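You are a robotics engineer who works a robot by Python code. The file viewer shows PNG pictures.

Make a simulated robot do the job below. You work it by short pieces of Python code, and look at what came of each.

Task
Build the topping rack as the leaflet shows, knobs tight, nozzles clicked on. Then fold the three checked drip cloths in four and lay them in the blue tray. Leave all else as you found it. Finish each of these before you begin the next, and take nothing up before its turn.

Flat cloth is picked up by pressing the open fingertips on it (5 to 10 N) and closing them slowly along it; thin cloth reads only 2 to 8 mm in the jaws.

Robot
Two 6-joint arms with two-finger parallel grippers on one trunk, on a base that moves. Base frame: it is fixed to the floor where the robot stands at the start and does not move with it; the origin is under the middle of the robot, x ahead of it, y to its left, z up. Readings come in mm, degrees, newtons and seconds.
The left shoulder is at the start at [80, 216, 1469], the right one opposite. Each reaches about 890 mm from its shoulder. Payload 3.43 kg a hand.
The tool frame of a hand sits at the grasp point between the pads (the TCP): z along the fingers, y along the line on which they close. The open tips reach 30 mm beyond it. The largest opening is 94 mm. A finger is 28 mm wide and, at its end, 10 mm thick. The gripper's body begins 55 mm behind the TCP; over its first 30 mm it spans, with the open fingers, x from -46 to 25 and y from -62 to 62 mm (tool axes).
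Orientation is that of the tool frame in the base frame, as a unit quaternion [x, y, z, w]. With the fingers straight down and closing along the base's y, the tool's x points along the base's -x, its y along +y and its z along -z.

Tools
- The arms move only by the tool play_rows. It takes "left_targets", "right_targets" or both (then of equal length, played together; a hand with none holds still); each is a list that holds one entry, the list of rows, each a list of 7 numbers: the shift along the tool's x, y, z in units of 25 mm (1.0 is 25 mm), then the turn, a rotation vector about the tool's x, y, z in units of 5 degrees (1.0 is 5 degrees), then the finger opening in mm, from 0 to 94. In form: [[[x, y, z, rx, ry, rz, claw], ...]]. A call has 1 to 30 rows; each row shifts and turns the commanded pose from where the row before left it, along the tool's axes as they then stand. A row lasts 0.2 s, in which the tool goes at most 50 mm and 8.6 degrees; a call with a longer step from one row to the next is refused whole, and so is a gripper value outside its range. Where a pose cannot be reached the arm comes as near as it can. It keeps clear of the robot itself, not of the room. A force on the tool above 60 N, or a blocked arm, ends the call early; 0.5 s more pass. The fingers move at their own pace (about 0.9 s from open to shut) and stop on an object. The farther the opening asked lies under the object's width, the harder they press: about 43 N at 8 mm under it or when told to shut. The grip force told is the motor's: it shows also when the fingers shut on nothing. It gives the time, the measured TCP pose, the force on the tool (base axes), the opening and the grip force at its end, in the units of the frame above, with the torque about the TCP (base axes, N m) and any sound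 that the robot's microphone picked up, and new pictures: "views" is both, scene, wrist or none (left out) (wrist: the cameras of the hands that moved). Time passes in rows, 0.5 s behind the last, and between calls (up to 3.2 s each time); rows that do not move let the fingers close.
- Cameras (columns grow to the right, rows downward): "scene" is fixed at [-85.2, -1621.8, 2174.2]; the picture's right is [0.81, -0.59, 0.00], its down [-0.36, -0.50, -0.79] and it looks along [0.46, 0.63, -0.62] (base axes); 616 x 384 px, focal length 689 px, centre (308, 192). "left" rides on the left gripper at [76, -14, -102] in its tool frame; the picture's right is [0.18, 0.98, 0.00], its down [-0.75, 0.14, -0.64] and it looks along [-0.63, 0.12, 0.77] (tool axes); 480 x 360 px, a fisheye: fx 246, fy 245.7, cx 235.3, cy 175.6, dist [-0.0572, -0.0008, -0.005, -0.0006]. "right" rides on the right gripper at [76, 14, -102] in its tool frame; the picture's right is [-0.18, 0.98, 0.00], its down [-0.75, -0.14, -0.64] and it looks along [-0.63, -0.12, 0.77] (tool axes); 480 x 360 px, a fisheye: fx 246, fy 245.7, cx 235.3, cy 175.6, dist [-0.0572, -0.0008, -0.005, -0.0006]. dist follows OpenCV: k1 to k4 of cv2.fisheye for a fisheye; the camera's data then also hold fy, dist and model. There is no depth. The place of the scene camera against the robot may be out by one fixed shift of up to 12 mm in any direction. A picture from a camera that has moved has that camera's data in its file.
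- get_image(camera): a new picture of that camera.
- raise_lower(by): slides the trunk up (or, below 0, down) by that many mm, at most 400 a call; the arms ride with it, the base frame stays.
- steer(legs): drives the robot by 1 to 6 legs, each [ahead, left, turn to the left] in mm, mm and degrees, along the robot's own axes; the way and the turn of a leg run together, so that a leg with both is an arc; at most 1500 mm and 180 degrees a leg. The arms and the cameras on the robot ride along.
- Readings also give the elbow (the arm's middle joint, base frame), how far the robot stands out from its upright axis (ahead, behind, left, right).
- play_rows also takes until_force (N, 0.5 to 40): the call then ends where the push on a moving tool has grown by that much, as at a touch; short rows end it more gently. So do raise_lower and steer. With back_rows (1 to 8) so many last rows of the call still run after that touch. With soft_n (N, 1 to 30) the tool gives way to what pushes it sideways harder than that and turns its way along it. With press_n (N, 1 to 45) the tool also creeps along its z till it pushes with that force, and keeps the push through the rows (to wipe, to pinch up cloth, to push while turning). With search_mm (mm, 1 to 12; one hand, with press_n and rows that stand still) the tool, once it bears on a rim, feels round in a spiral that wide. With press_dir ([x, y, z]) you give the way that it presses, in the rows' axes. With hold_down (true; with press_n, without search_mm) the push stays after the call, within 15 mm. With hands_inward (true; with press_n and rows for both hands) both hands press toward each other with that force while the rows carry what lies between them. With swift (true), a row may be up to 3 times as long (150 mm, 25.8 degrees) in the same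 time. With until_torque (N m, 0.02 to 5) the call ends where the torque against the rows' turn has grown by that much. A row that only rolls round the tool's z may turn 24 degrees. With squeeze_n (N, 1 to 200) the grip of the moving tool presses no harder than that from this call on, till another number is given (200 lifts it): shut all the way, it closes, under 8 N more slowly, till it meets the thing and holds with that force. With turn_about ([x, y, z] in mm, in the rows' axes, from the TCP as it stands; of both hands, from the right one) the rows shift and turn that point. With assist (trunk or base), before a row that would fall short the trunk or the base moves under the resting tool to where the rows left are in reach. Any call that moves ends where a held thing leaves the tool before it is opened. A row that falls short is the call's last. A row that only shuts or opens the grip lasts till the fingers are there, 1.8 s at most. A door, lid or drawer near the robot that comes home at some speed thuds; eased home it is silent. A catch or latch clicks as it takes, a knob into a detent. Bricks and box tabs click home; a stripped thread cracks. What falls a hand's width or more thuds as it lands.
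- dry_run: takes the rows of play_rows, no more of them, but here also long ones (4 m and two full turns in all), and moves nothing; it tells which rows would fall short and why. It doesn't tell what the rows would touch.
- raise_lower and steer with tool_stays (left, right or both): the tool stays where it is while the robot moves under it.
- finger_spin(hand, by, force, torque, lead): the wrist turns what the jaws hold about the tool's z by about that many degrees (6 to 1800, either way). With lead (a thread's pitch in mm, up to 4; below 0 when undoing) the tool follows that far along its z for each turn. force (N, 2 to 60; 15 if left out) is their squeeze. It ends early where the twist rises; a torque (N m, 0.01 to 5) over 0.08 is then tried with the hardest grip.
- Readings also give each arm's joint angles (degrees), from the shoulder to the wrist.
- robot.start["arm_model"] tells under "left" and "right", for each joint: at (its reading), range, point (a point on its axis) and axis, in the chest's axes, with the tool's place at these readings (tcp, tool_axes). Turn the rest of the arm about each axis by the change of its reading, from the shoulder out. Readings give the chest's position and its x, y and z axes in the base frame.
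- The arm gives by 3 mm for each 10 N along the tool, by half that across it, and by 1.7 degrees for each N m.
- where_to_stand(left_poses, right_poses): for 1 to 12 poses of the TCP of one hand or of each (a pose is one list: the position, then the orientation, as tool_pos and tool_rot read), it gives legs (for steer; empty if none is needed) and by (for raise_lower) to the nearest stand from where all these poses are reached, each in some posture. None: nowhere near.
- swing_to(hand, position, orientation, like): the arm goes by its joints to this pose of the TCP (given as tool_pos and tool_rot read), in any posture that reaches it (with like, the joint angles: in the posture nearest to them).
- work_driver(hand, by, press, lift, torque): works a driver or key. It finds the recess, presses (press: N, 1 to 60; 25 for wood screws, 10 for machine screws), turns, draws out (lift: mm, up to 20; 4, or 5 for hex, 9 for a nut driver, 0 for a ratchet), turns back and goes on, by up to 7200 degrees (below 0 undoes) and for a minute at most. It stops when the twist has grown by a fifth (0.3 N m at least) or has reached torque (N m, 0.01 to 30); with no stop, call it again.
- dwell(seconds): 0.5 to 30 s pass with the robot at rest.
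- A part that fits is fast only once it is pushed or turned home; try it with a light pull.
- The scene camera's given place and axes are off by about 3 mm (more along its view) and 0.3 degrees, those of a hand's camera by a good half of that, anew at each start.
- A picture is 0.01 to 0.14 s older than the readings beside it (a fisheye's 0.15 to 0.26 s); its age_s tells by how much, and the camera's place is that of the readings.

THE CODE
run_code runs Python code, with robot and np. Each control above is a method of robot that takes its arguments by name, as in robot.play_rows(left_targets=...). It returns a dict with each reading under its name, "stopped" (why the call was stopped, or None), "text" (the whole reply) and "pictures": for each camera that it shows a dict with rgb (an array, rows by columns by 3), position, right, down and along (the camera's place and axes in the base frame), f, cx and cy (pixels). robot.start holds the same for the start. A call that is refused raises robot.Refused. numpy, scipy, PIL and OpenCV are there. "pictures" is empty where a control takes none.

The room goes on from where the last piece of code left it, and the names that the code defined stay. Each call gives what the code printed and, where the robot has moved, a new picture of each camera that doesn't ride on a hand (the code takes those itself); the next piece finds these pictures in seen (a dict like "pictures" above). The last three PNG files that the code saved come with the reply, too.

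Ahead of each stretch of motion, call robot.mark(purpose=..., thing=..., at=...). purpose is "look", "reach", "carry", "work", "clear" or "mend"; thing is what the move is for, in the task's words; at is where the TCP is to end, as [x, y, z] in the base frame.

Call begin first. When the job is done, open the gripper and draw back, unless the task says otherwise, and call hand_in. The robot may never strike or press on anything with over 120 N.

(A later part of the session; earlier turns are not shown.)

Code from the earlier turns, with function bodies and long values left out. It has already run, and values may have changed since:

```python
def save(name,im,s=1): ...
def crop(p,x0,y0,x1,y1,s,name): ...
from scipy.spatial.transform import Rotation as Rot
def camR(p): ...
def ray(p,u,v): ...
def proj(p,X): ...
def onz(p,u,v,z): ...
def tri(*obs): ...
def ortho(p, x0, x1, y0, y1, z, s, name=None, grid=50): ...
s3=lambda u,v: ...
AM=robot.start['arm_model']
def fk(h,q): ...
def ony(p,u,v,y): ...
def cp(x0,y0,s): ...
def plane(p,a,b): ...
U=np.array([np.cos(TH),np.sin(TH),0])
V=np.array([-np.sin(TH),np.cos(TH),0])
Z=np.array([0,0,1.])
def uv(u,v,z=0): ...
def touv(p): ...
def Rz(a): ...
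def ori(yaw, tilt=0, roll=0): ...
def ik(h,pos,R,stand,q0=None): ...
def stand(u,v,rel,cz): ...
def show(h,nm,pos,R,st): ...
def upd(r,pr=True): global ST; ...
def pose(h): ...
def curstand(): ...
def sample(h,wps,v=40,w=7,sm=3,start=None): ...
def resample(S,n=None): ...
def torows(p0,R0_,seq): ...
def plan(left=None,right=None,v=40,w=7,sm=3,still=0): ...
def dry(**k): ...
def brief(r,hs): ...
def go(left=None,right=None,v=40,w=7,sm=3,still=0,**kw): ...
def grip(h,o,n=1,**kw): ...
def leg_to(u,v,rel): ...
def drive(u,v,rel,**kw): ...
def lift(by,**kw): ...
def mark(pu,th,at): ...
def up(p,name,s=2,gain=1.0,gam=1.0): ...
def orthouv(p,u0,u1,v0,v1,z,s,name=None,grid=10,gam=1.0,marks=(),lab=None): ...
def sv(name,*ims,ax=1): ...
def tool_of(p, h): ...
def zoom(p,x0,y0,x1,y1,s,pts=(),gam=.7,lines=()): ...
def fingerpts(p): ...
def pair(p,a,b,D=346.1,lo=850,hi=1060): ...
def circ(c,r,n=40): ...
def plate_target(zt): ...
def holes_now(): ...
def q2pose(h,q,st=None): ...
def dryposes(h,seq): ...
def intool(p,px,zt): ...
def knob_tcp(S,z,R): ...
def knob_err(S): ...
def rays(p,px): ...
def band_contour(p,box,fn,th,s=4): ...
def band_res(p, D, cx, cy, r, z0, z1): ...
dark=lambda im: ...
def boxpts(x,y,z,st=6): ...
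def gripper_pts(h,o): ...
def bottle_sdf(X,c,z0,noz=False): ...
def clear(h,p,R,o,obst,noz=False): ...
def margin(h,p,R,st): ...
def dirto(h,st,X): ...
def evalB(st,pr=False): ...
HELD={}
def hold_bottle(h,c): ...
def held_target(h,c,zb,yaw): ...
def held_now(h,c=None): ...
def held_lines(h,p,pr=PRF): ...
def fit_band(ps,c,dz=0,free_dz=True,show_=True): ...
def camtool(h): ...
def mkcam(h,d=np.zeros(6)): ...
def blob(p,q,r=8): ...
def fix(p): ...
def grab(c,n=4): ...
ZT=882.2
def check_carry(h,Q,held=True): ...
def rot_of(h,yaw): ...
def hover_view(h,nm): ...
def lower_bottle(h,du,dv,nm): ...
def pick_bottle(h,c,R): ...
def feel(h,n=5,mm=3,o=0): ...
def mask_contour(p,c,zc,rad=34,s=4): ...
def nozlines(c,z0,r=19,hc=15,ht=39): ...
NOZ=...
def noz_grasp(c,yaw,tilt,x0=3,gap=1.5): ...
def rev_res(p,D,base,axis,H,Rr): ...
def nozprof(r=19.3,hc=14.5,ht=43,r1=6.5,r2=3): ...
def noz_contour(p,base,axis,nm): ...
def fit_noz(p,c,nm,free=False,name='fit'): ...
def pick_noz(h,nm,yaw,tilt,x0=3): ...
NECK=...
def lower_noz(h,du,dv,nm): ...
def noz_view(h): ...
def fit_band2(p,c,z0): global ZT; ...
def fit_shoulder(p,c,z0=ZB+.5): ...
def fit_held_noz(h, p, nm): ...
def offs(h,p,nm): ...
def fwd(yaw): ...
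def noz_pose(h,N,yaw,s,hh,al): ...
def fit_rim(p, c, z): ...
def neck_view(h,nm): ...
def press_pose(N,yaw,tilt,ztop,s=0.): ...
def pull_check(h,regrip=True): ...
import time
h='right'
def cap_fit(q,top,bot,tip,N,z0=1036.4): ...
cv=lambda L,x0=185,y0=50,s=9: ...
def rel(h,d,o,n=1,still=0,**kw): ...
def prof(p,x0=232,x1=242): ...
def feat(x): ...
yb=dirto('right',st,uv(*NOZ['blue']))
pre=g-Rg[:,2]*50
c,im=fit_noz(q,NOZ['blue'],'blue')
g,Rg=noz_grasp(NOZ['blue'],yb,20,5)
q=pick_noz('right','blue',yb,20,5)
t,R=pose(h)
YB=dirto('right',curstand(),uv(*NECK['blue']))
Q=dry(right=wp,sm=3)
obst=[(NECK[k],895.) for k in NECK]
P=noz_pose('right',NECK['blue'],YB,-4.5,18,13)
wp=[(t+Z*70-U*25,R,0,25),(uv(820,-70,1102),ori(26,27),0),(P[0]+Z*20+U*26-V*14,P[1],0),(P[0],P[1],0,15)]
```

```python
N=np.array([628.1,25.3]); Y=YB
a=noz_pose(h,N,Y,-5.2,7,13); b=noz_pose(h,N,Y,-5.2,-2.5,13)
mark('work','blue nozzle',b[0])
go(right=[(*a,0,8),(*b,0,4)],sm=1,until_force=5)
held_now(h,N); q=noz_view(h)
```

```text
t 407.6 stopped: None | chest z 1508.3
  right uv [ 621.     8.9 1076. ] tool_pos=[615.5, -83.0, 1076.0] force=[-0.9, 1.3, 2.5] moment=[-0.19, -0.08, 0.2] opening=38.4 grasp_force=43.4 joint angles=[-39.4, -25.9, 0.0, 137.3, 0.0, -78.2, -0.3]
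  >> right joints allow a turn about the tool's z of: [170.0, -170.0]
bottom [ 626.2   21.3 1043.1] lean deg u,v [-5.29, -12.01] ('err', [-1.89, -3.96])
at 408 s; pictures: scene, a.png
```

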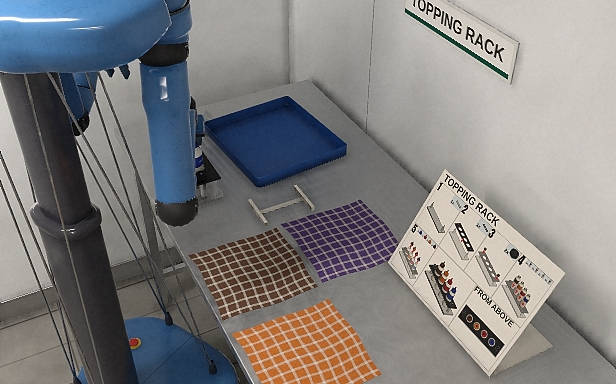

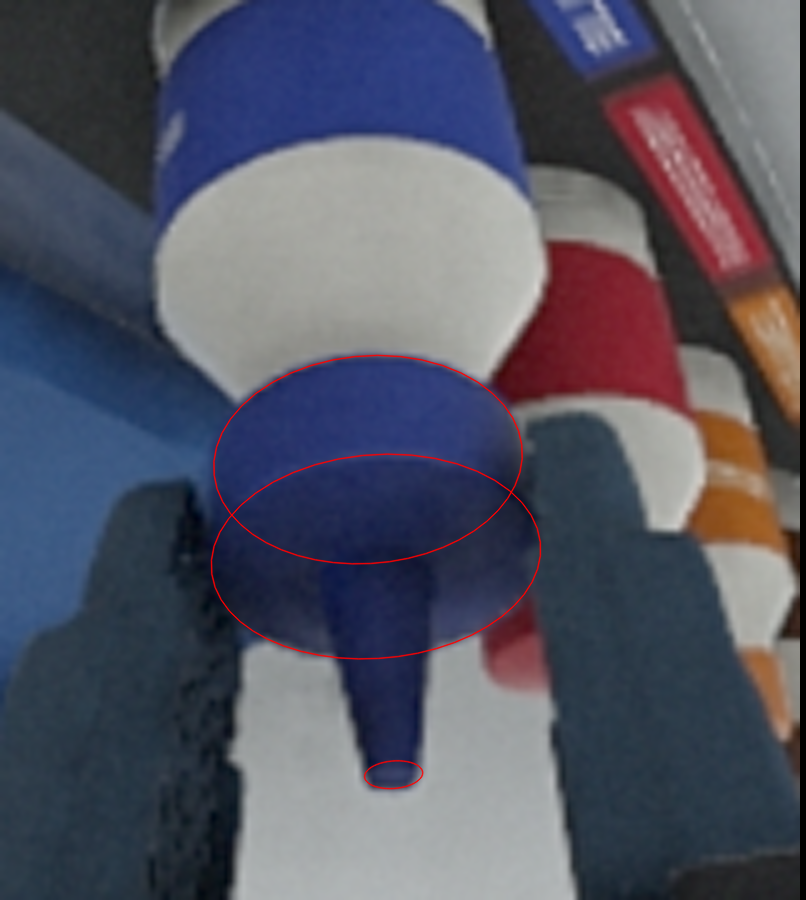

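```python
W=[noz_pose(h,N,Y,*a) for a in ((1.2,-0.6,13),(0.8,-4.0,0),(0.3,-13.5,0))]
go(right=[(*W[0],0,3),(*W[1],0,4),(*W[2],0,3)],w=3,sm=1,until_force=8)
held_now(h,N); q=noz_view(h)
```

```text
t 410.4 stopped: stopped in row 10 (right hand): the force on the tool changed by as much as was asked; the commanded pose now lies on the row's line, as far along as the tool got | chest z 1508.2
  right uv [ 626.2   20.1 1070.6] tool_pos=[622.3, -72.7, 1070.6] force=[-1.6, -1.1, 1.8] moment=[-0.11, -0.11, 0.06] opening=38.4 grasp_force=43.1 joint angles=[-39.1, -15.1, 0.0, 132.8, 0.2, -97.9, 0.2]
  >> right joints allow a turn about the tool's z of: [170.0, -170.0] | stopped in row 10 (right hand): the force on the tool changed by as much as was asked; the commanded pose now lies on the row's line, as far along as the tool got
bottom [ 628.2   25.2 1035.5] lean deg u,v [0.12, 0.11] ('err', [0.12, -0.08])
at 410 s; pictures: scene, a.png
```

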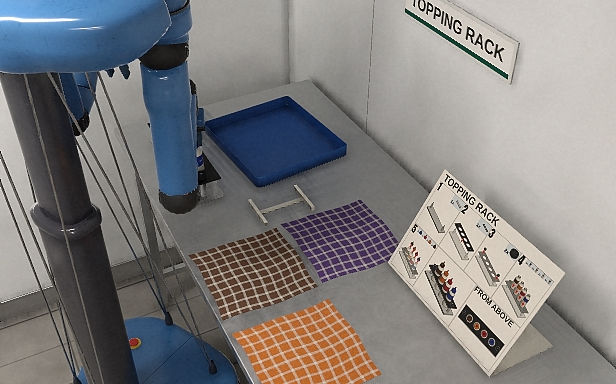

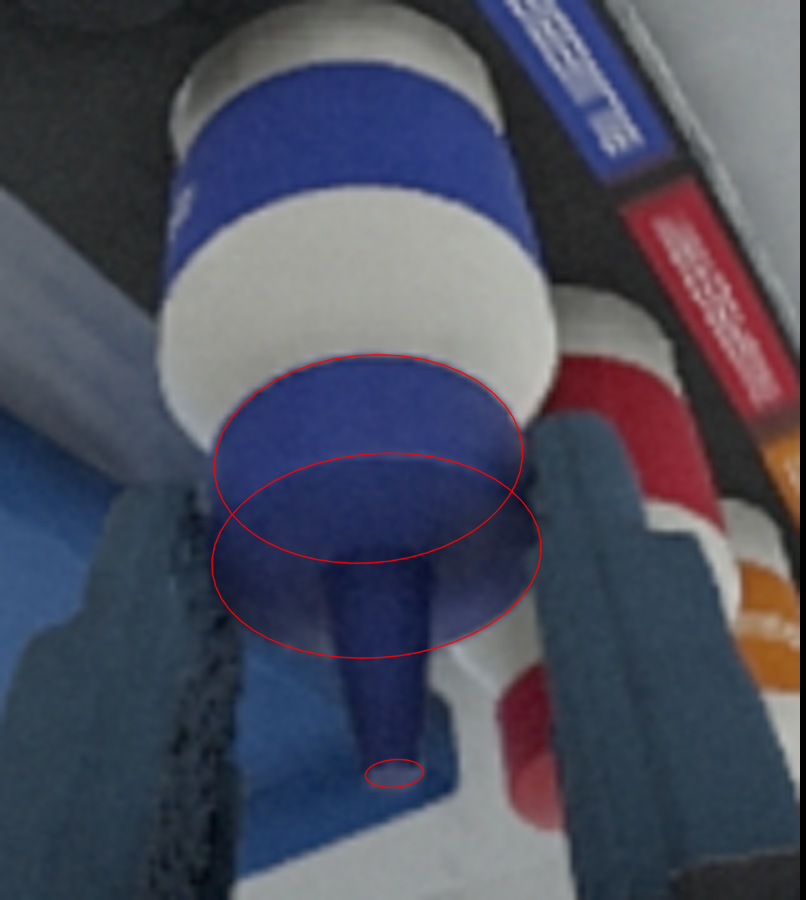

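```python
N=np.array([627.2,23.2])
PP=press_pose(N,Y,14,1052+7,-1.5)
mark('work','blue nozzle',PP[0]-Z*10)
grip(h,48,n=1)
go(right=[(PP[0]-Z*2,PP[1],48,10),(PP[0],PP[1],18,3)],sm=1,still=2)
q=grab(h,6); sv('a',zoom(q,185,50,275,150,9,gam=.6,lines=nozlines(N,1036.)))
print(fit_shoulder(q,N)[0])
```

```text
t 411.1 stopped: None | chest z 1508.3
  right uv [ 626.2   20.2 1070.3] tool_pos=[622.3, -72.6, 1070.3] force=[-1.2, -0.9, -0.3] moment=[-0.08, -0.09, 0.06] opening=48.4 grasp_force=0.0 joint angles=[-39.2, -15.1, 0.0, 132.8, 0.2, -97.9, 0.2]
  >> right joints allow a turn about the tool's z of: [170.0, -170.0]
t 412.2 stopped: None | chest z 1508.3
  right uv [ 629.2   27.3 1091.3] tool_pos=[626.3, -66.0, 1091.3] force=[-0.6, -0.6, -0.4] moment=[0.05, -0.28, -0.2] opening=18.4 grasp_force=0.0 joint angles=[-39.4, -8.4, 0.0, 132.2, -0.1, -109.9, 0.3]
  >> right joints allow a turn about the tool's z of: [170.0, -170.0]
[629.8  26.7   0.2]
at 412 s; pictures: scene, a.png
```

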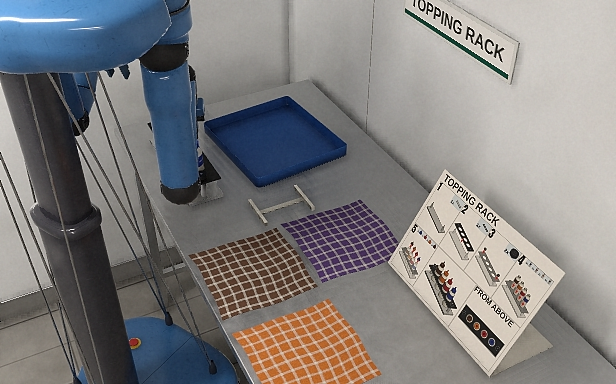

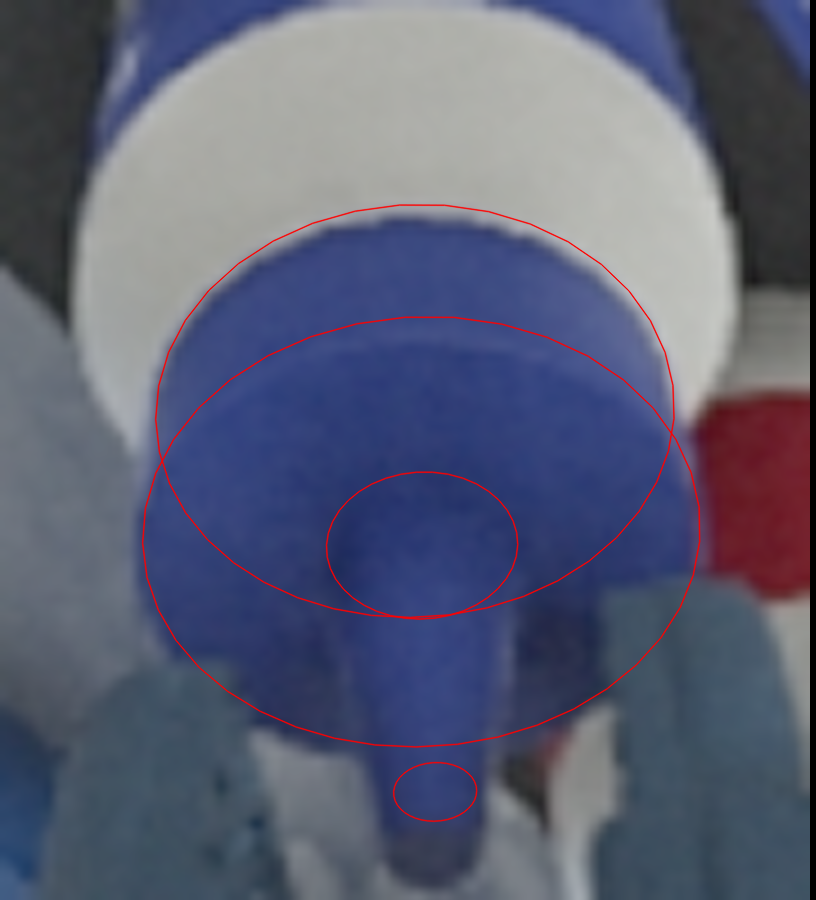

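```python
N=np.array([627.6,24.1]); NECK['blue']=N
PP=press_pose(N,Y,14,1052,-1.5)
mark('work','blue nozzle',PP[0]-Z*2)
r=go(right=[(PP[0]+Z*3.5,PP[1],18,3),(PP[0]-Z*20,PP[1],18,2.5)],sm=1,until_force=40)
q=grab(h,4); sv('a',zoom(q,160,10,320,210,4,lines=nozlines(N,1034.4)))
```

```text
t 414.9 stopped: None | chest z 1508.5
  right uv [ 628.9   28.7 1080.8] tool_pos=[626.2, -64.6, 1080.8] force=[0.4, -0.3, 39.3] moment=[-0.14, 0.06, 0.02] opening=18.3 grasp_force=0.1 joint angles=[-39.2, -9.4, 0.0, 130.7, 0.1, -106.8, -0.3]
  >> right joints allow a turn about the tool's z of: [170.0, -170.0] | heard: snap
at 415 s; pictures: scene, a.png
```

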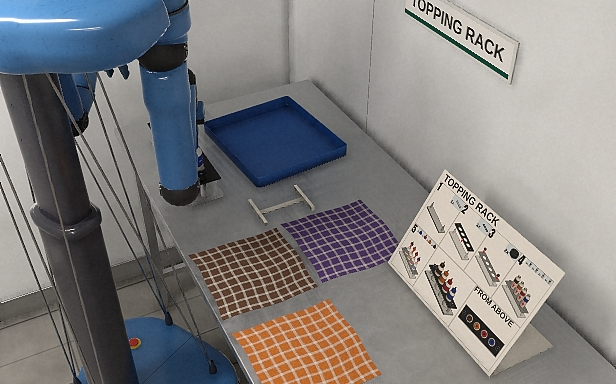

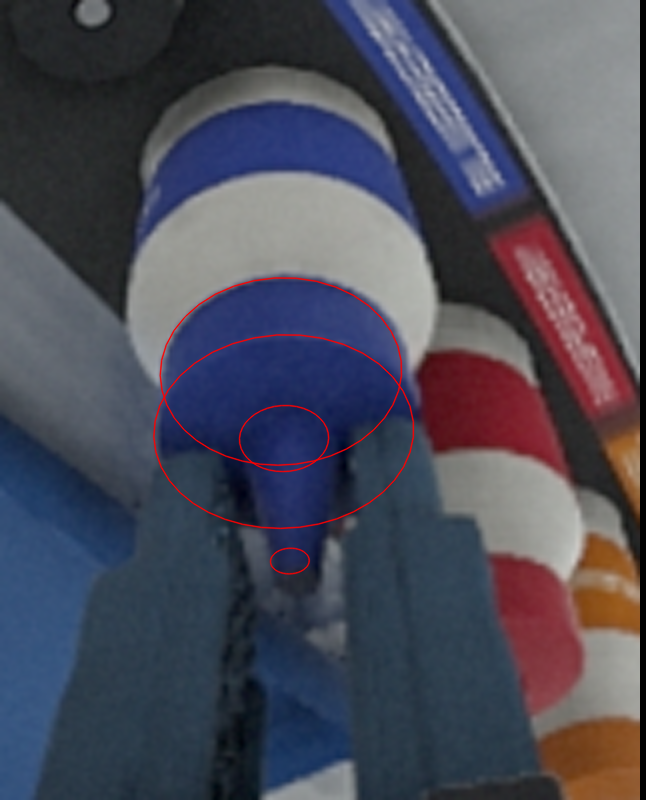

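```python
mark('work','blue nozzle',pose(h)[0]+Z*6)
rel(h,Z*17.8,18,n=2)
grip(h,0,n=2,squeeze_n=14)
a=grab(h,3); p0=pose(h)[0]
rel(h,Z*6,0,n=2,still=2)
b=grab(h,3); print('rose',pose(h)[0][2]-p0[2])
sv('a',zoom(a,160,10,320,210,4),zoom(b,160,10,320,210,4))
```

```text
t 415.8 stopped: None | chest z 1507.9
  right uv [ 629.7   28.7 1082.2] tool_pos=[627.0, -64.7, 1082.2] force=[-0.8, 0.2, -0.7] moment=[0.07, -0.2, 0.07] opening=18.4 grasp_force=0.1 joint angles=[-39.3, -9.0, 0.0, 131.0, 0.1, -108.2, -0.2]
  >> right joints allow a turn about the tool's z of: [170.0, -170.0]
t 417.0 stopped: None | chest z 1508.3
  right uv [ 629.8   28.8 1082.4] tool_pos=[627.1, -64.6, 1082.4] force=[-0.9, 0.0, -0.9] moment=[0.02, -0.19, 0.07] opening=12.5 grasp_force=14.1 joint angles=[-39.3, -8.9, 0.0, 131.0, 0.0, -108.2, -0.2]
  >> right joints allow a turn about the tool's z of: [170.0, -170.0]
t 418.0 stopped: None | chest z 1508.3
  right uv [ 629.7   28.2 1088.6] tool_pos=[626.9, -65.2, 1088.6] force=[0.9, -0.6, -0.7] moment=[0.06, 0.19, -0.04] opening=12.5 grasp_force=14.1 joint angles=[-39.3, -8.6, 0.0, 131.8, 0.1, -109.4, -0.2]
  >> right joints allow a turn about the tool's z of: [170.0, -170.0]
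rose 6.199999999999818
at 418 s; pictures: scene, a.png
```

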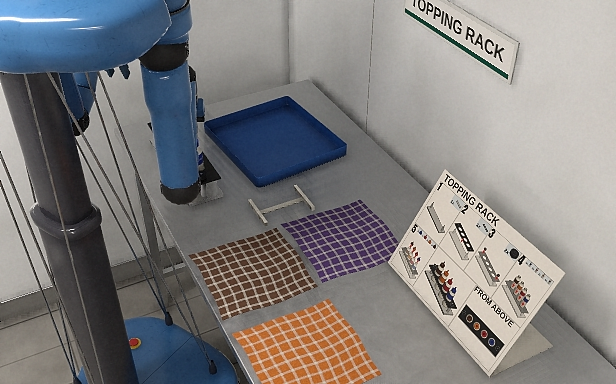

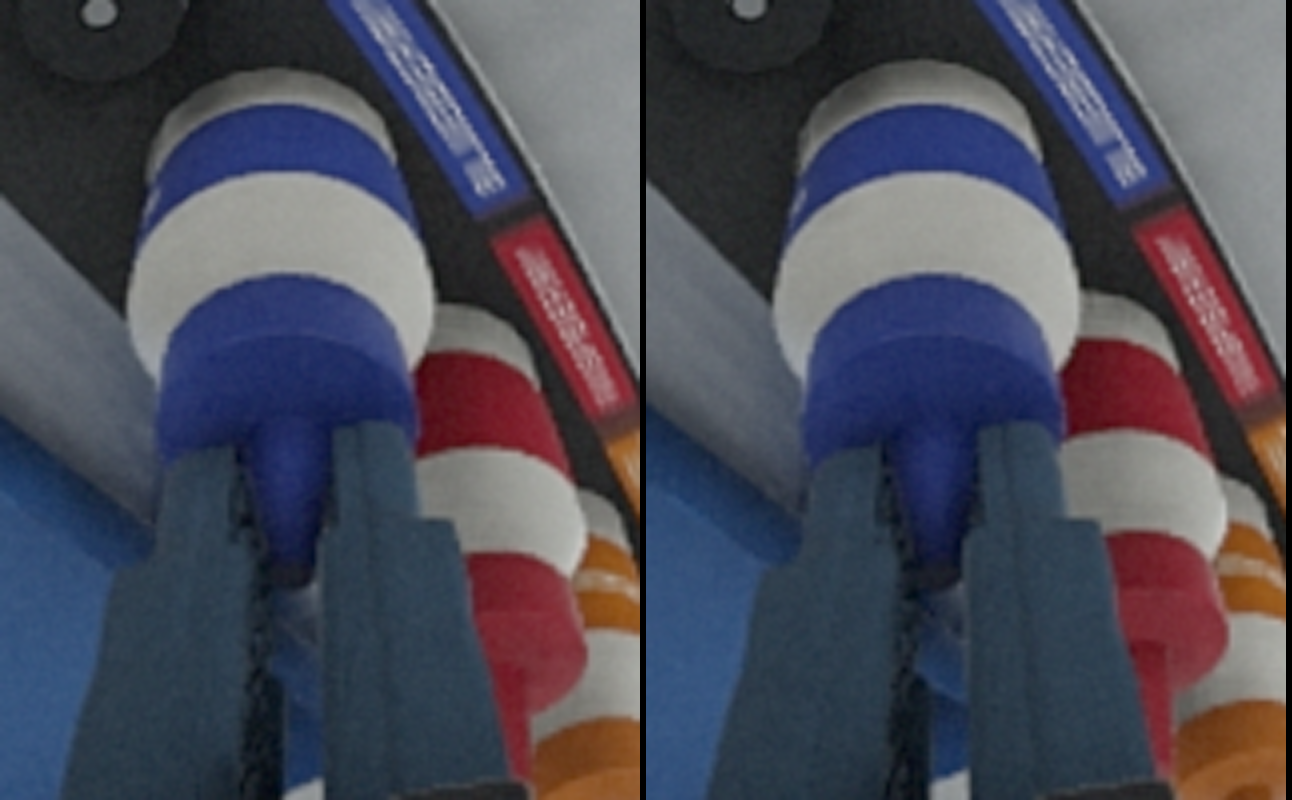

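```python
mark('work','blue nozzle',pose(h)[0]-Z*6)
rel(h,-Z*6,0,n=2)
mark('clear','blue nozzle',pose(h)[0]+Z*36)
grip(h,36,n=1)
S1=grab('scene',10)
orthouv(S1,440,1260,-900,400,ZT+1,1.2,'a',grid=50,lab=100)
sv('b',zoom(S1,170,180,430,384,5,gam=.9))
```

```text
t 418.7 stopped: None | chest z 1508.3
  right uv [ 629.9   28.5 1082.6] tool_pos=[627.2, -64.9, 1082.6] force=[-0.3, -0.2, 0.1] moment=[-0.1, 0.09, 0.03] opening=12.5 grasp_force=13.6 joint angles=[-39.2, -8.9, 0.0, 131.0, 0.1, -108.2, -0.3]
  >> right joints allow a turn about the tool's z of: [170.0, -170.0]
t 419.7 stopped: None | chest z 1508.3
  right uv [ 630.1   28.6 1082.4] tool_pos=[627.4, -64.8, 1082.4] force=[-0.4, -0.2, 0.4] moment=[-0.11, 0.08, 0.04] opening=35.5 grasp_force=0.0 joint angles=[-39.2, -8.9, 0.0, 130.9, 0.1, -108.2, -0.3]
  >> right joints allow a turn about the tool's z of: [170.0, -170.0]
at 420 s; pictures: scene, a.png, b.png
```

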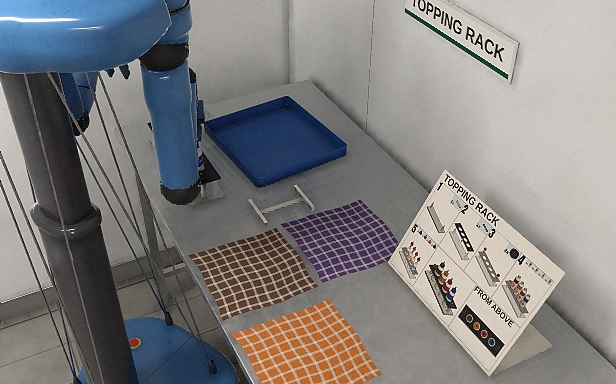

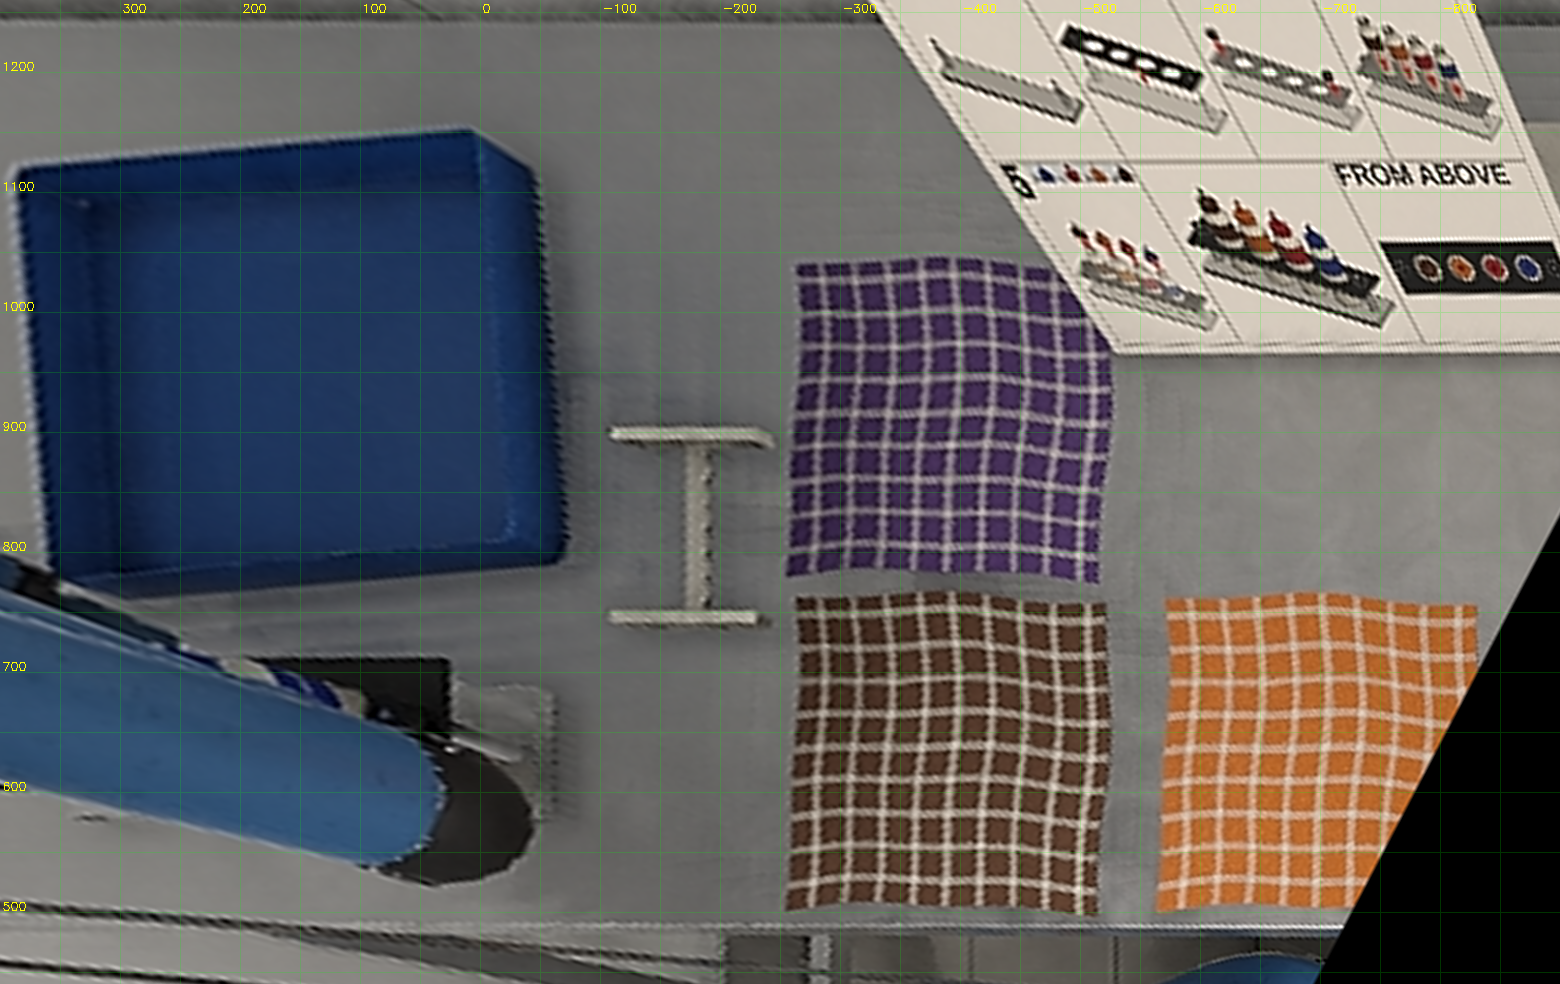

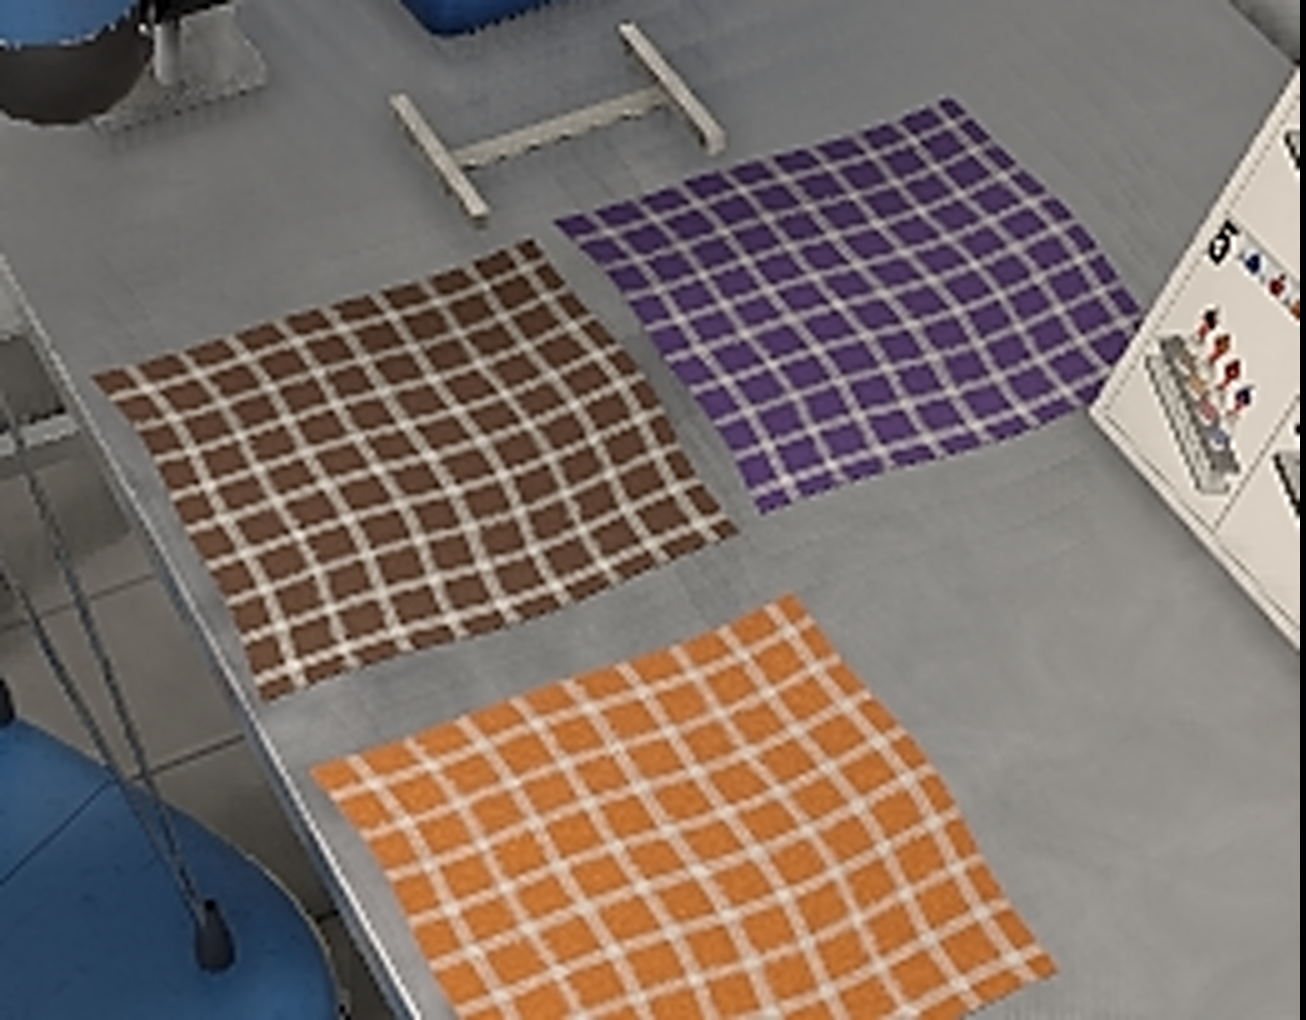

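```python
ims=[]
for nm in ('R1','R11','R12','R18'):
    p=globals()[nm]; print(nm,touv(np.array(p['position'])),np.round(p['along'],2))
    ims.append(orthouv(p,470,1070,-860,-220,ZT+1,1.25,grid=50,lab=100))
sv('a',ims[0],ims[1]); sv('b',ims[2],ims[3])
print(AM['left'])
```

```text
R1 [ 516.8 -284.4 1142.8] [ 0.6 -0.3 -0.8]
R11 [ 544.1 -245.4 1130.5] [ 0.6 -0.2 -0.8]
R12 [ 728.3 -245.2 1130.8] [ 0.6  0.2 -0.8]
R18 [ 792.  -499.8 1142.2] [ 0.5 -0.8 -0.5]
{'at': [-8.22, 34.63, 0.0, 74.59, -0.01, -109.2, 8.22], 'range': [[-107.0, 107.0], [-66.0, 124.0], [0.0, 0.0], [2.0, 147.0], [-164.0, 164.0], [-115.0, 115.0], [-172.0, 172.0]], 'point': [[79.7, 215.7, 102.1], [79.7, 215.7, 0.2], [140.9, 206.8, -89.2], [313.7, 181.8, -276.9], [420.8, 166.4, -278.4], [622.6, 137.2, -207.2], [622.6, 137.2, -277.2]], 'axis': [[-0.0002, 0.0, 1.0], [-0.143, -0.9897, 0.0], [0.0, 0.0, 0.0], [-0.143, -0.9897, 0.0], [-0.9345, 0.1351, -0.3295], [-0.143, -0.9897, -0.0001], [-0.0006, 0.0, 1.0]], 'slides': [False, False, False, False, False, False, False], 'tcp': [622.7, 137.2, -412.2], 'tool_axes': [[-1.0, 0.0, -0.0006], [0.0, 1.0, 0.0], [0.0006, 0.0, -1.0]]}
at 420 s; pictures: a.png, b.png
```

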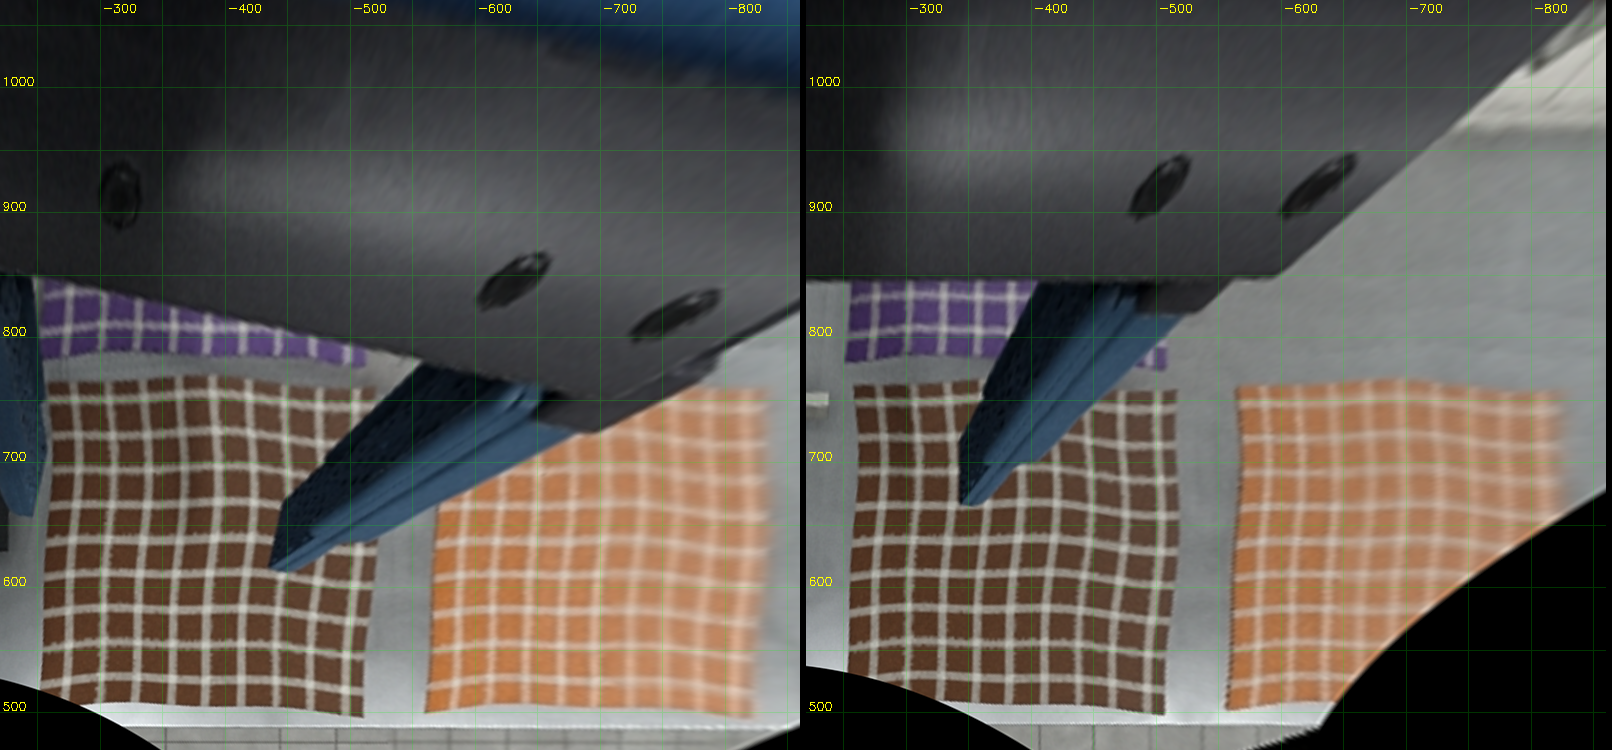

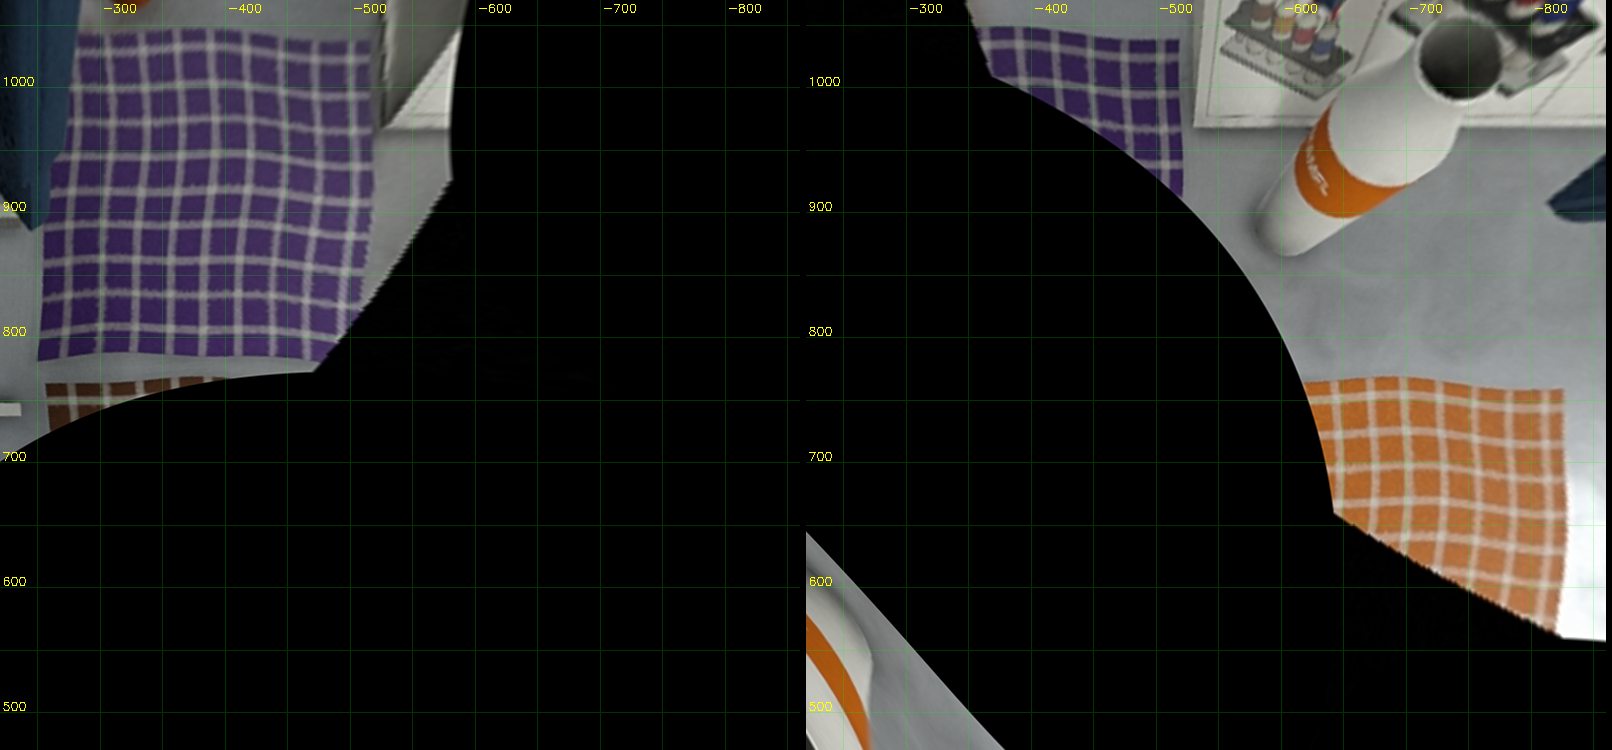

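```python
def dry2(L,Rt,o=40):
    kw={}
    for hh,seq in (('left',L),('right',Rt)):
        kw[hh+'_targets']=[torows(*pose(hh),[(p,R,o) for p,R in seq])]
    return robot.dry_run(**kw)['text']
st=curstand(); hd=st[2]; O=np.array([st[0],st[1],0.]); F=fwd(hd); Lf=fwd(hd+90)
def pair(c,ang,sep,tilt,z):
    # ang: abs heading of closing direction; left hand sits on the left of it
    l=fwd(ang+90); out=[]
    for s_,yw in ((1,ang-90),(-1,ang+90)):
        R=ori(yw,tilt); tip=np.array([c[0],c[1],z])+l*s_*sep/2; out.append((tip-R[:,2]*30,R))
    return out
c=O+F*480
for ang in (0,-30,-45):
  for tilt in (0,6):
    seq=[pair(c,hd+ang,s_,tilt,ZT) for s_ in (300,200,130,120,110,100,90,80)]
    mid=[(c+Lf*200+Z*1050,ori(hd-20,10)),(c-Lf*200+Z*1050,ori(hd+50,10))]
    print(ang,tilt,dry2([mid[0]]+[a[0] for a in seq],[mid[1]]+[a[1] for a in seq]));print()
```

```text
0 0 every row is in reach

0 6 every row is in reach

-30 0 every row is in reach

-30 6 every row is in reach

-45 0 left hand would fall short: row 9 (row 9: the arm would meet the other arm; short by 5.0 mm and 0.0 degrees; another posture of the arm reaches the last pose; with assist the robot looks for a place from which the rows are in reach)

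-45 6 every row is in reach
at 420 s; pictures: scene
```

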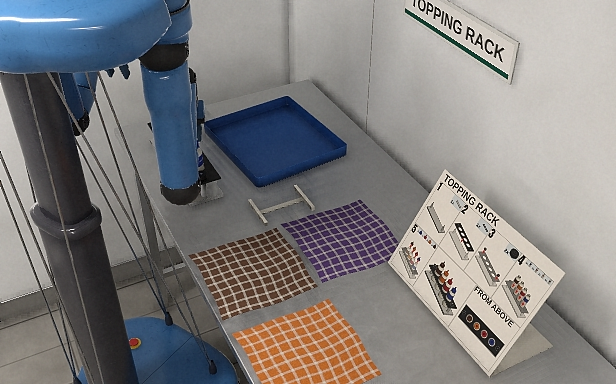

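```python
def armpts(h,p,R,st):
    q,e,el=ik(h,p,R,st); x,y,hd,cz=st
    pts=fk(h,q)[2]@Rz(hd).T+[x,y,cz]
    return q,e,pts
def caps(h,p,R,st):
    q,e,P_=armpts(h,p,R,st); seg=[(P_[1],P_[3],55),(P_[3],P_[4],50),(P_[4],P_[5],45),(P_[5],p-R[:,2]*110,42)]
    X=np.concatenate([np.linspace(a,b,12) for a,b,r in seg]); r=np.concatenate([[r]*12 for a,b,r in seg]); return q,e,X,r
def rackdist(X):
    W=np.array([touv(x) for x in X]); d=np.full(len(X),999.)
    for c in NECK.values():
        rho=np.linalg.norm(W[:,:2]-c,axis=1)
        for r_,zt in ((28,1028),(19,1052),(6,1080)): d=np.minimum(d,np.hypot(np.maximum(rho-r_,0),np.maximum(W[:,2]-zt,0)))
    box=lambda u0,u1,v0,v1,z:np.sqrt(np.maximum(np.maximum(u0-W[:,0],W[:,0]-u1),0)**2+np.maximum(np.maximum(v0-W[:,1],W[:,1]-v1),0)**2+np.maximum(W[:,2]-z,0)**2)
    d=np.minimum(d,box(570,690,-62,340,973))
    for k in np.linspace(0,1,8): d=np.minimum(d,box(968+151*k,1240,-950,-528,ZT+259*k))
    return d
def chk(nm,L,Rt,st,o=40):
    out=f'{nm:10s}'; C={}
    for hh,P_ in (('left',L),('right',Rt)):
        if P_ is None: continue
        q,e,X,r=caps(hh,*P_[:2],st); G=gripper_pts(hh,o)[::5]@P_[1].T+P_[0]; C[hh]=(X,r,G)
        out+=f" | {hh[0]} j={np.round(q[[0,1,3,4,5,6]]).astype(int).tolist()} e={e:.0f} obst={min((rackdist(X)-r).min(),rackdist(G).min()):.0f}"
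    if len(C)==2:
        a,b=C['left'],C['right']
        out+=f" | arms {(np.linalg.norm(a[0][:,None]-b[0],axis=2)-a[1][:,None]-b[1]).min():.0f} grip {np.linalg.norm(a[2][:,None]-b[2],axis=2).min():.0f}"
    print(out)
def tp(u,v,hh,yaw,lean=0,ldir=0,tilt=0):
    # fingertip middle at (u,v), hh above the table; yaw rel. table; the hand leans by lean toward ldir (rel. table)
    R=ori(yaw-8.5,tilt); ax=np.cross(Z,fwd(ldir-8.5)); R=Rot.from_rotvec(ax*np.radians(lean)).as_matrix()@R
    return uv(u,v,ZT+hh)-R[:,2]*30,R
for s_ in (stand(182,-126,-30,1508),stand(200,-170,-25,1508)):
    print(s_)
    chk('pick1',tp(738,-388,0,0),tp(524,-381,0,0),s_,60)
    chk('lift',tp(738,-410,120,0),tp(524,-403,120,0),s_,5)
    chk('lay',tp(738,-300,14,0,35,90),tp(524,-293,14,0,35,90),s_,25)
    chk('off',tp(738,-275,55,0,35,90),tp(524,-268,55,0,35,90),s_,25)
    chk('pick2',tp(632,-285,0,-90,tilt=3),tp(632,-387,0,90,tilt=3),s_,60)
    chk('lift2',tp(632,-285,130,-90,tilt=3),tp(632,-387,130,90,tilt=3),s_,5)
```

```text
(np.float64(161.37690132953793), np.float64(-151.51731160919067), -38.5, 1508)
pick1      | l j=[-17, 44, 23, 0, -67, 47] e=0 obst=222 | r j=[-26, 4, 87, 0, -91, -4] e=0 obst=257 | arms 73 grip 52
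lift       | l j=[-19, 38, 56, 0, -95, 49] e=0 obst=216 | r j=[-22, 6, 106, 0, -112, -8] e=0 obst=302 | arms 67 grip 52
lay        | l j=[4, 12, 72, 33, -70, 18] e=0 obst=72 | r j=[-57, 13, 70, -31, -99, 26] e=0 obst=89 | arms -2 grip 52
off        | l j=[7, 9, 83, 33, -79, 20] e=0 obst=67 | r j=[-60, 14, 77, -31, -107, 25] e=0 obst=87 | arms -16 grip 52
pick2      | l j=[-17, 7, 83, 2, -88, -43] e=0 obst=114 | r j=[-25, 24, 59, 3, -83, -96] e=0 obst=282 | arms 33 grip 14
lift2      | l j=[-17, 9, 104, 2, -111, -42] e=0 obst=159 | r j=[-25, 23, 84, 3, -107, -95] e=0 obst=310 | arms 33 grip 14
(np.float64(172.67557278034957), np.float64(-197.694578997448), -33.5, 1508)
pick1      | l j=[-20, 34, 42, 0, -76, 45] e=0 obst=208 | r j=[-28, -2, 94, 0, -92, 3] e=0 obst=257 | arms 62 grip 52
lift       | l j=[-22, 33, 65, 0, -99, 47] e=0 obst=210 | r j=[-24, 0, 113, 0, -113, -1] e=0 obst=302 | arms 64 grip 52
lay        | l j=[2, 9, 75, 34, -73, 16] e=0 obst=80 | r j=[-60, 11, 72, -29, -104, 33] e=0 obst=89 | arms -15 grip 52
off        | l j=[6, 7, 86, 33, -81, 18] e=0 obst=75 | r j=[-63, 13, 78, -29, -111, 32] e=0 obst=87 | arms -29 grip 52
pick2      | l j=[-20, 3, 87, 2, -89, -45] e=0 obst=114 | r j=[-25, 16, 71, 3, -87, -90] e=0 obst=282 | arms 33 grip 14
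lift2      | l j=[-20, 6, 109, 2, -112, -45] e=0 obst=164 | r j=[-25, 17, 93, 3, -110, -89] e=0 obst=310 | arms 33 grip 14
at 420 s; pictures: none, as the robot has not moved
```

```python
_P=np.array(AM['left']['point']); _at=AM['left']['at']
_e=_P[3]-_P[1]; _w=_P[5]-_P[3]; L1=np.linalg.norm(_e); L2=np.linalg.norm(_w)
_a1=np.arctan2(_e[2],np.hypot(*_e[:2])); _a2=np.arctan2(_w[2],np.hypot(*_w[:2])); _af=np.arcsin(0.3295)
def aik(h,p,R,st):
    x,y,hd,cz=st; sg=1 if h=='left' else -1; sh=Rz(hd)@np.array([79.7,215.7*sg,0])+[x,y,cz]
    W=p-205*R[:,2]; w=W-sh; az=np.arctan2(w[1],w[0]); r=np.hypot(*w[:2]); d=np.linalg.norm(w); over=max(0,d-(L1+L2-.1)); d-=over
    el=np.arctan2(w[2],r); a1=el-np.arccos((L1**2+d*d-L2**2)/(2*L1*d)); a2=el+np.arccos((L2**2+d*d-L1**2)/(2*L2*d))
    f=np.array([np.cos(az),np.sin(az),0]); l=np.cross(Z,f); E=sh+L1*(np.cos(a1)*f+np.sin(a1)*Z)
    q1=((np.degrees(az)-hd+180)%360-180)*sg; q2=_at[1]+np.degrees(a1-_a1); q4=_at[3]+np.degrees((a2-a1)-(_a2-_a1))
    af=a2-_a2+_af; fa=np.cos(af)*f+np.sin(af)*Z; z=R[:,2]; q6=-np.degrees(np.arccos(np.clip(fa@z,-1,1)))
    n=np.cross(fa,z); n/=np.linalg.norm(n); q7=np.degrees(np.arctan2(-np.cross(n,R[:,1])@z,n@R[:,1]))*sg
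    K=W-fa*215
    return np.array([q1,q2,q4,q6,q7]),over,(sh,E,K,W)
def acaps(p,R,J):
    sh,E,K,W=J; seg=[(sh,E,55),(E,K,50),(K,W,45),(W,p-R[:,2]*110,42)]
    return np.concatenate([np.linspace(a,b,7) for a,b,r in seg]),np.concatenate([[r]*7 for a,b,r in seg])
def rackdist(X):
    W=np.c_[X@U,X@V,X[:,2]]; d=np.full(len(X),999.)
    for c in NECK.values():
        rho=np.linalg.norm(W[:,:2]-c,axis=1)
        for r_,zt in ((28,1028),(19,1052),(6,1080)): d=np.minimum(d,np.hypot(np.maximum(rho-r_,0),np.maximum(W[:,2]-zt,0)))
    box=lambda u0,u1,v0,v1,z:np.sqrt(np.maximum(np.maximum(u0-W[:,0],W[:,0]-u1),0)**2+np.maximum(np.maximum(v0-W[:,1],W[:,1]-v1),0)**2+np.maximum(W[:,2]-z,0)**2)
    d=np.minimum(d,box(570,690,-62,340,973))
    for k in np.linspace(0,1,5): d=np.minimum(d,box(968+151*k,1240,-950,-528,ZT+259*k))
    return d
def score(seq,st):
    m=99; why=''
    for i,(L,Rt) in enumerate(seq):
        C=[]
        for hh,P_ in (('left',L),('right',Rt)):
            if P_ is None: continue
            q,ov,J=aik(hh,*P_,st); X,r=acaps(*P_,J); C.append((X,r))
            for k,val in (('j1',q[0]+55),('j4lo',(q[2]-27)/2-ov),('j4hi',144-q[2]),('j6',114+q[3]),('j7',165-abs(q[4])),('obst',((rackdist(X)-r).min()-15)/3)):
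                if val<m: m=val; why=f'{i}{hh[0]}{k}'
        if len(C)==2:
            val=(np.linalg.norm(C[0][0][:,None]-C[1][0],axis=2)-C[0][1][:,None]-C[1][1]).min()/2
            if val<m: m=val; why=f'{i}arms'
    return m,why
s_=stand(182,-126,-30,1508); print(aik('left',*tp(738,-300,14,0,35,90),s_)[0],aik('right',*tp(632,-387,0,90,tilt=3),s_)[0])
def pr2(c,ang,sep,hh,lean=0,ldir=0,tilt=0):
    l=np.array([-np.sin(np.radians(ang)),np.cos(np.radians(ang))]); c=np.array(c,float)
    return tp(*(c+l*sep/2),hh,ang-90,lean,ldir,tilt),tp(*(c-l*sep/2),hh,ang+90,lean,ldir,tilt)
def seqA(c,a1,ld,a2,lean,cf=None):
    c=np.array(c,float); d=np.array([np.cos(np.radians(ld)),np.sin(np.radians(ld))]); cf=c+d*55 if cf is None else np.array(cf,float)
    return [pr2(c,a1,214,0),pr2(cf-d*55,a1,214,115,8,ld),pr2(cf+d*40,a1,214,10,lean,ld),pr2(cf+d*85,a1,214,30,lean,ld),pr2(cf,a2,102,0,tilt=3),pr2(cf,a2,102,110,tilt=3)]
t0=time.time()
for nm,(a1,ld,a2,sgn) in {'v,-u,neg':(0,180,-90,-1),'v,-u,pos':(0,180,90,1),'v,+u,neg':(0,0,-90,-1),'u,+v,neg':(-90,90,0,-1),'u,-v,neg':(-90,-90,0,-1)}.items():
    sq=seqA((632,-386),a1,ld,a2,20); res=[]
    for hd_ in (20,30,40,50,60):
        for D in (420,470,520,570):
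            for lat in (-100,-50,0,50,100):
                a=np.radians(hd_*sgn); b=np.array([632,-386])-D*np.array([np.cos(a),np.sin(a)])+lat*np.array([-np.sin(a),np.cos(a)])
                if b[0]>338: continue
                m,why=score(sq,stand(*b,hd_*sgn,1508)); res.append((round(m,1),why,hd_*sgn,b.round().tolist()))
    print(nm,sorted(res)[::-1][:3])
print(time.time()-t0)
```

```text
[  3.8  11.9  71.7 -70.   18.3] [-24.5  23.8  59.4 -83.5 -95.8]
v,-u,neg [(np.float64(5.4), '0rj4lo', -40, [202.0, -90.0]), (np.float64(5.0), '3lj1', -30, [182.0, -126.0]), (np.float64(4.3), '3lj1', -20, [160.0, -161.0])]
v,-u,pos [(np.float64(5.4), '0lj4lo', 40, [202.0, -682.0]), (np.float64(5.0), '3rj1', 30, [182.0, -646.0]), (np.float64(4.3), '3rj1', 20, [160.0, -611.0])]
v,+u,neg [(np.float64(-22.2), '3rj4lo', -20, [272.0, -148.0]), (np.float64(-29.5), '3rj4lo', -30, [318.0, -89.0]), (np.float64(-30.4), '3rj4lo', -20, [254.0, -195.0])]
u,+v,neg [(np.float64(1.5), '3rj1', -30, [275.0, -64.0]), (np.float64(-0.5), '3rj1', -40, [234.0, -52.0]), (np.float64(-1.4), '0lj4lo', -30, [182.0, -126.0])]
u,-v,neg [(np.float64(-21.6), '3lj4lo', -20, [203.0, -336.0]), (np.float64(-29.2), '3lj4lo', -30, [218.0, -263.0]), (np.float64(-29.5), '3lj4lo', -60, [335.0, -72.0])]
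1.6157598495483398
at 420 s; pictures: none, as the robot has not moved
```

```python
from scipy.optimize import minimize
def beststand(sq,x0,czs=(1508,1480,1450,1400)):
    out=[]
    for cz in czs:
        f=lambda x:-score(sq,stand(min(x[0],335),x[1],x[2]/5,cz))[0]+max(0,x[0]-335)*.01
        x1=np.array([x0[0],x0[1],x0[2]*5.]); s=minimize(f,x1,method='Nelder-Mead',options=dict(initial_simplex=x1+np.r_[np.zeros((1,3)),np.eye(3)*40],maxfev=150,xatol=3,fatol=.1))
        m,why=score(sq,stand(min(s.x[0],335),s.x[1],s.x[2]/5,cz)); print('  cz',cz,'base',round(min(s.x[0],335)),round(s.x[1]),'hd',round(s.x[2]/5,1),'margin',round(m,1),why)
for nm,c,cf,x0 in (('brown',(632,-386),(610,-386),(202,-90,-38)),('orange',(631,-694),(610,-694),(202,-400,-38)),('purple',(911,-386),(800,-386),(335,-250,-20))):
    print(nm); beststand(seqA(c,0,180,-90,20,cf),x0)
```

```text
brown
  cz 1508 base 205 -89 hd -38.1 margin 8.2 0rj4lo
  cz 1480 base 151 -89 hd -32.8 margin 5.4 5rj6
  cz 1450 base 111 -104 hd -30.4 margin 2.8 5rj6
  cz 1400 base 112 -31 hd -33.5 margin -2.6 5rj6
orange
  cz 1508 base 204 -400 hd -37.8 margin 8.1 4arms
  cz 1480 base 152 -398 hd -33.3 margin 5.4 4arms
  cz 1450 base 113 -401 hd -30.7 margin 2.8 5rj6
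  cz 1400 base 95 -364 hd -31.9 margin -2.1 5rj6
purple
  cz 1508 base 335 -192 hd -13.8 margin -0.0 5arms
  cz 1480 base 335 -161 hd -16.4 margin 1.8 5rj6
  cz 1450 base 330 -209 hd -22.7 margin -1.6 5rj6
  cz 1400 base 289 -250 hd -20.7 margin -7.0 5rj6
at 420 s; pictures: none, as the robot has not moved
```

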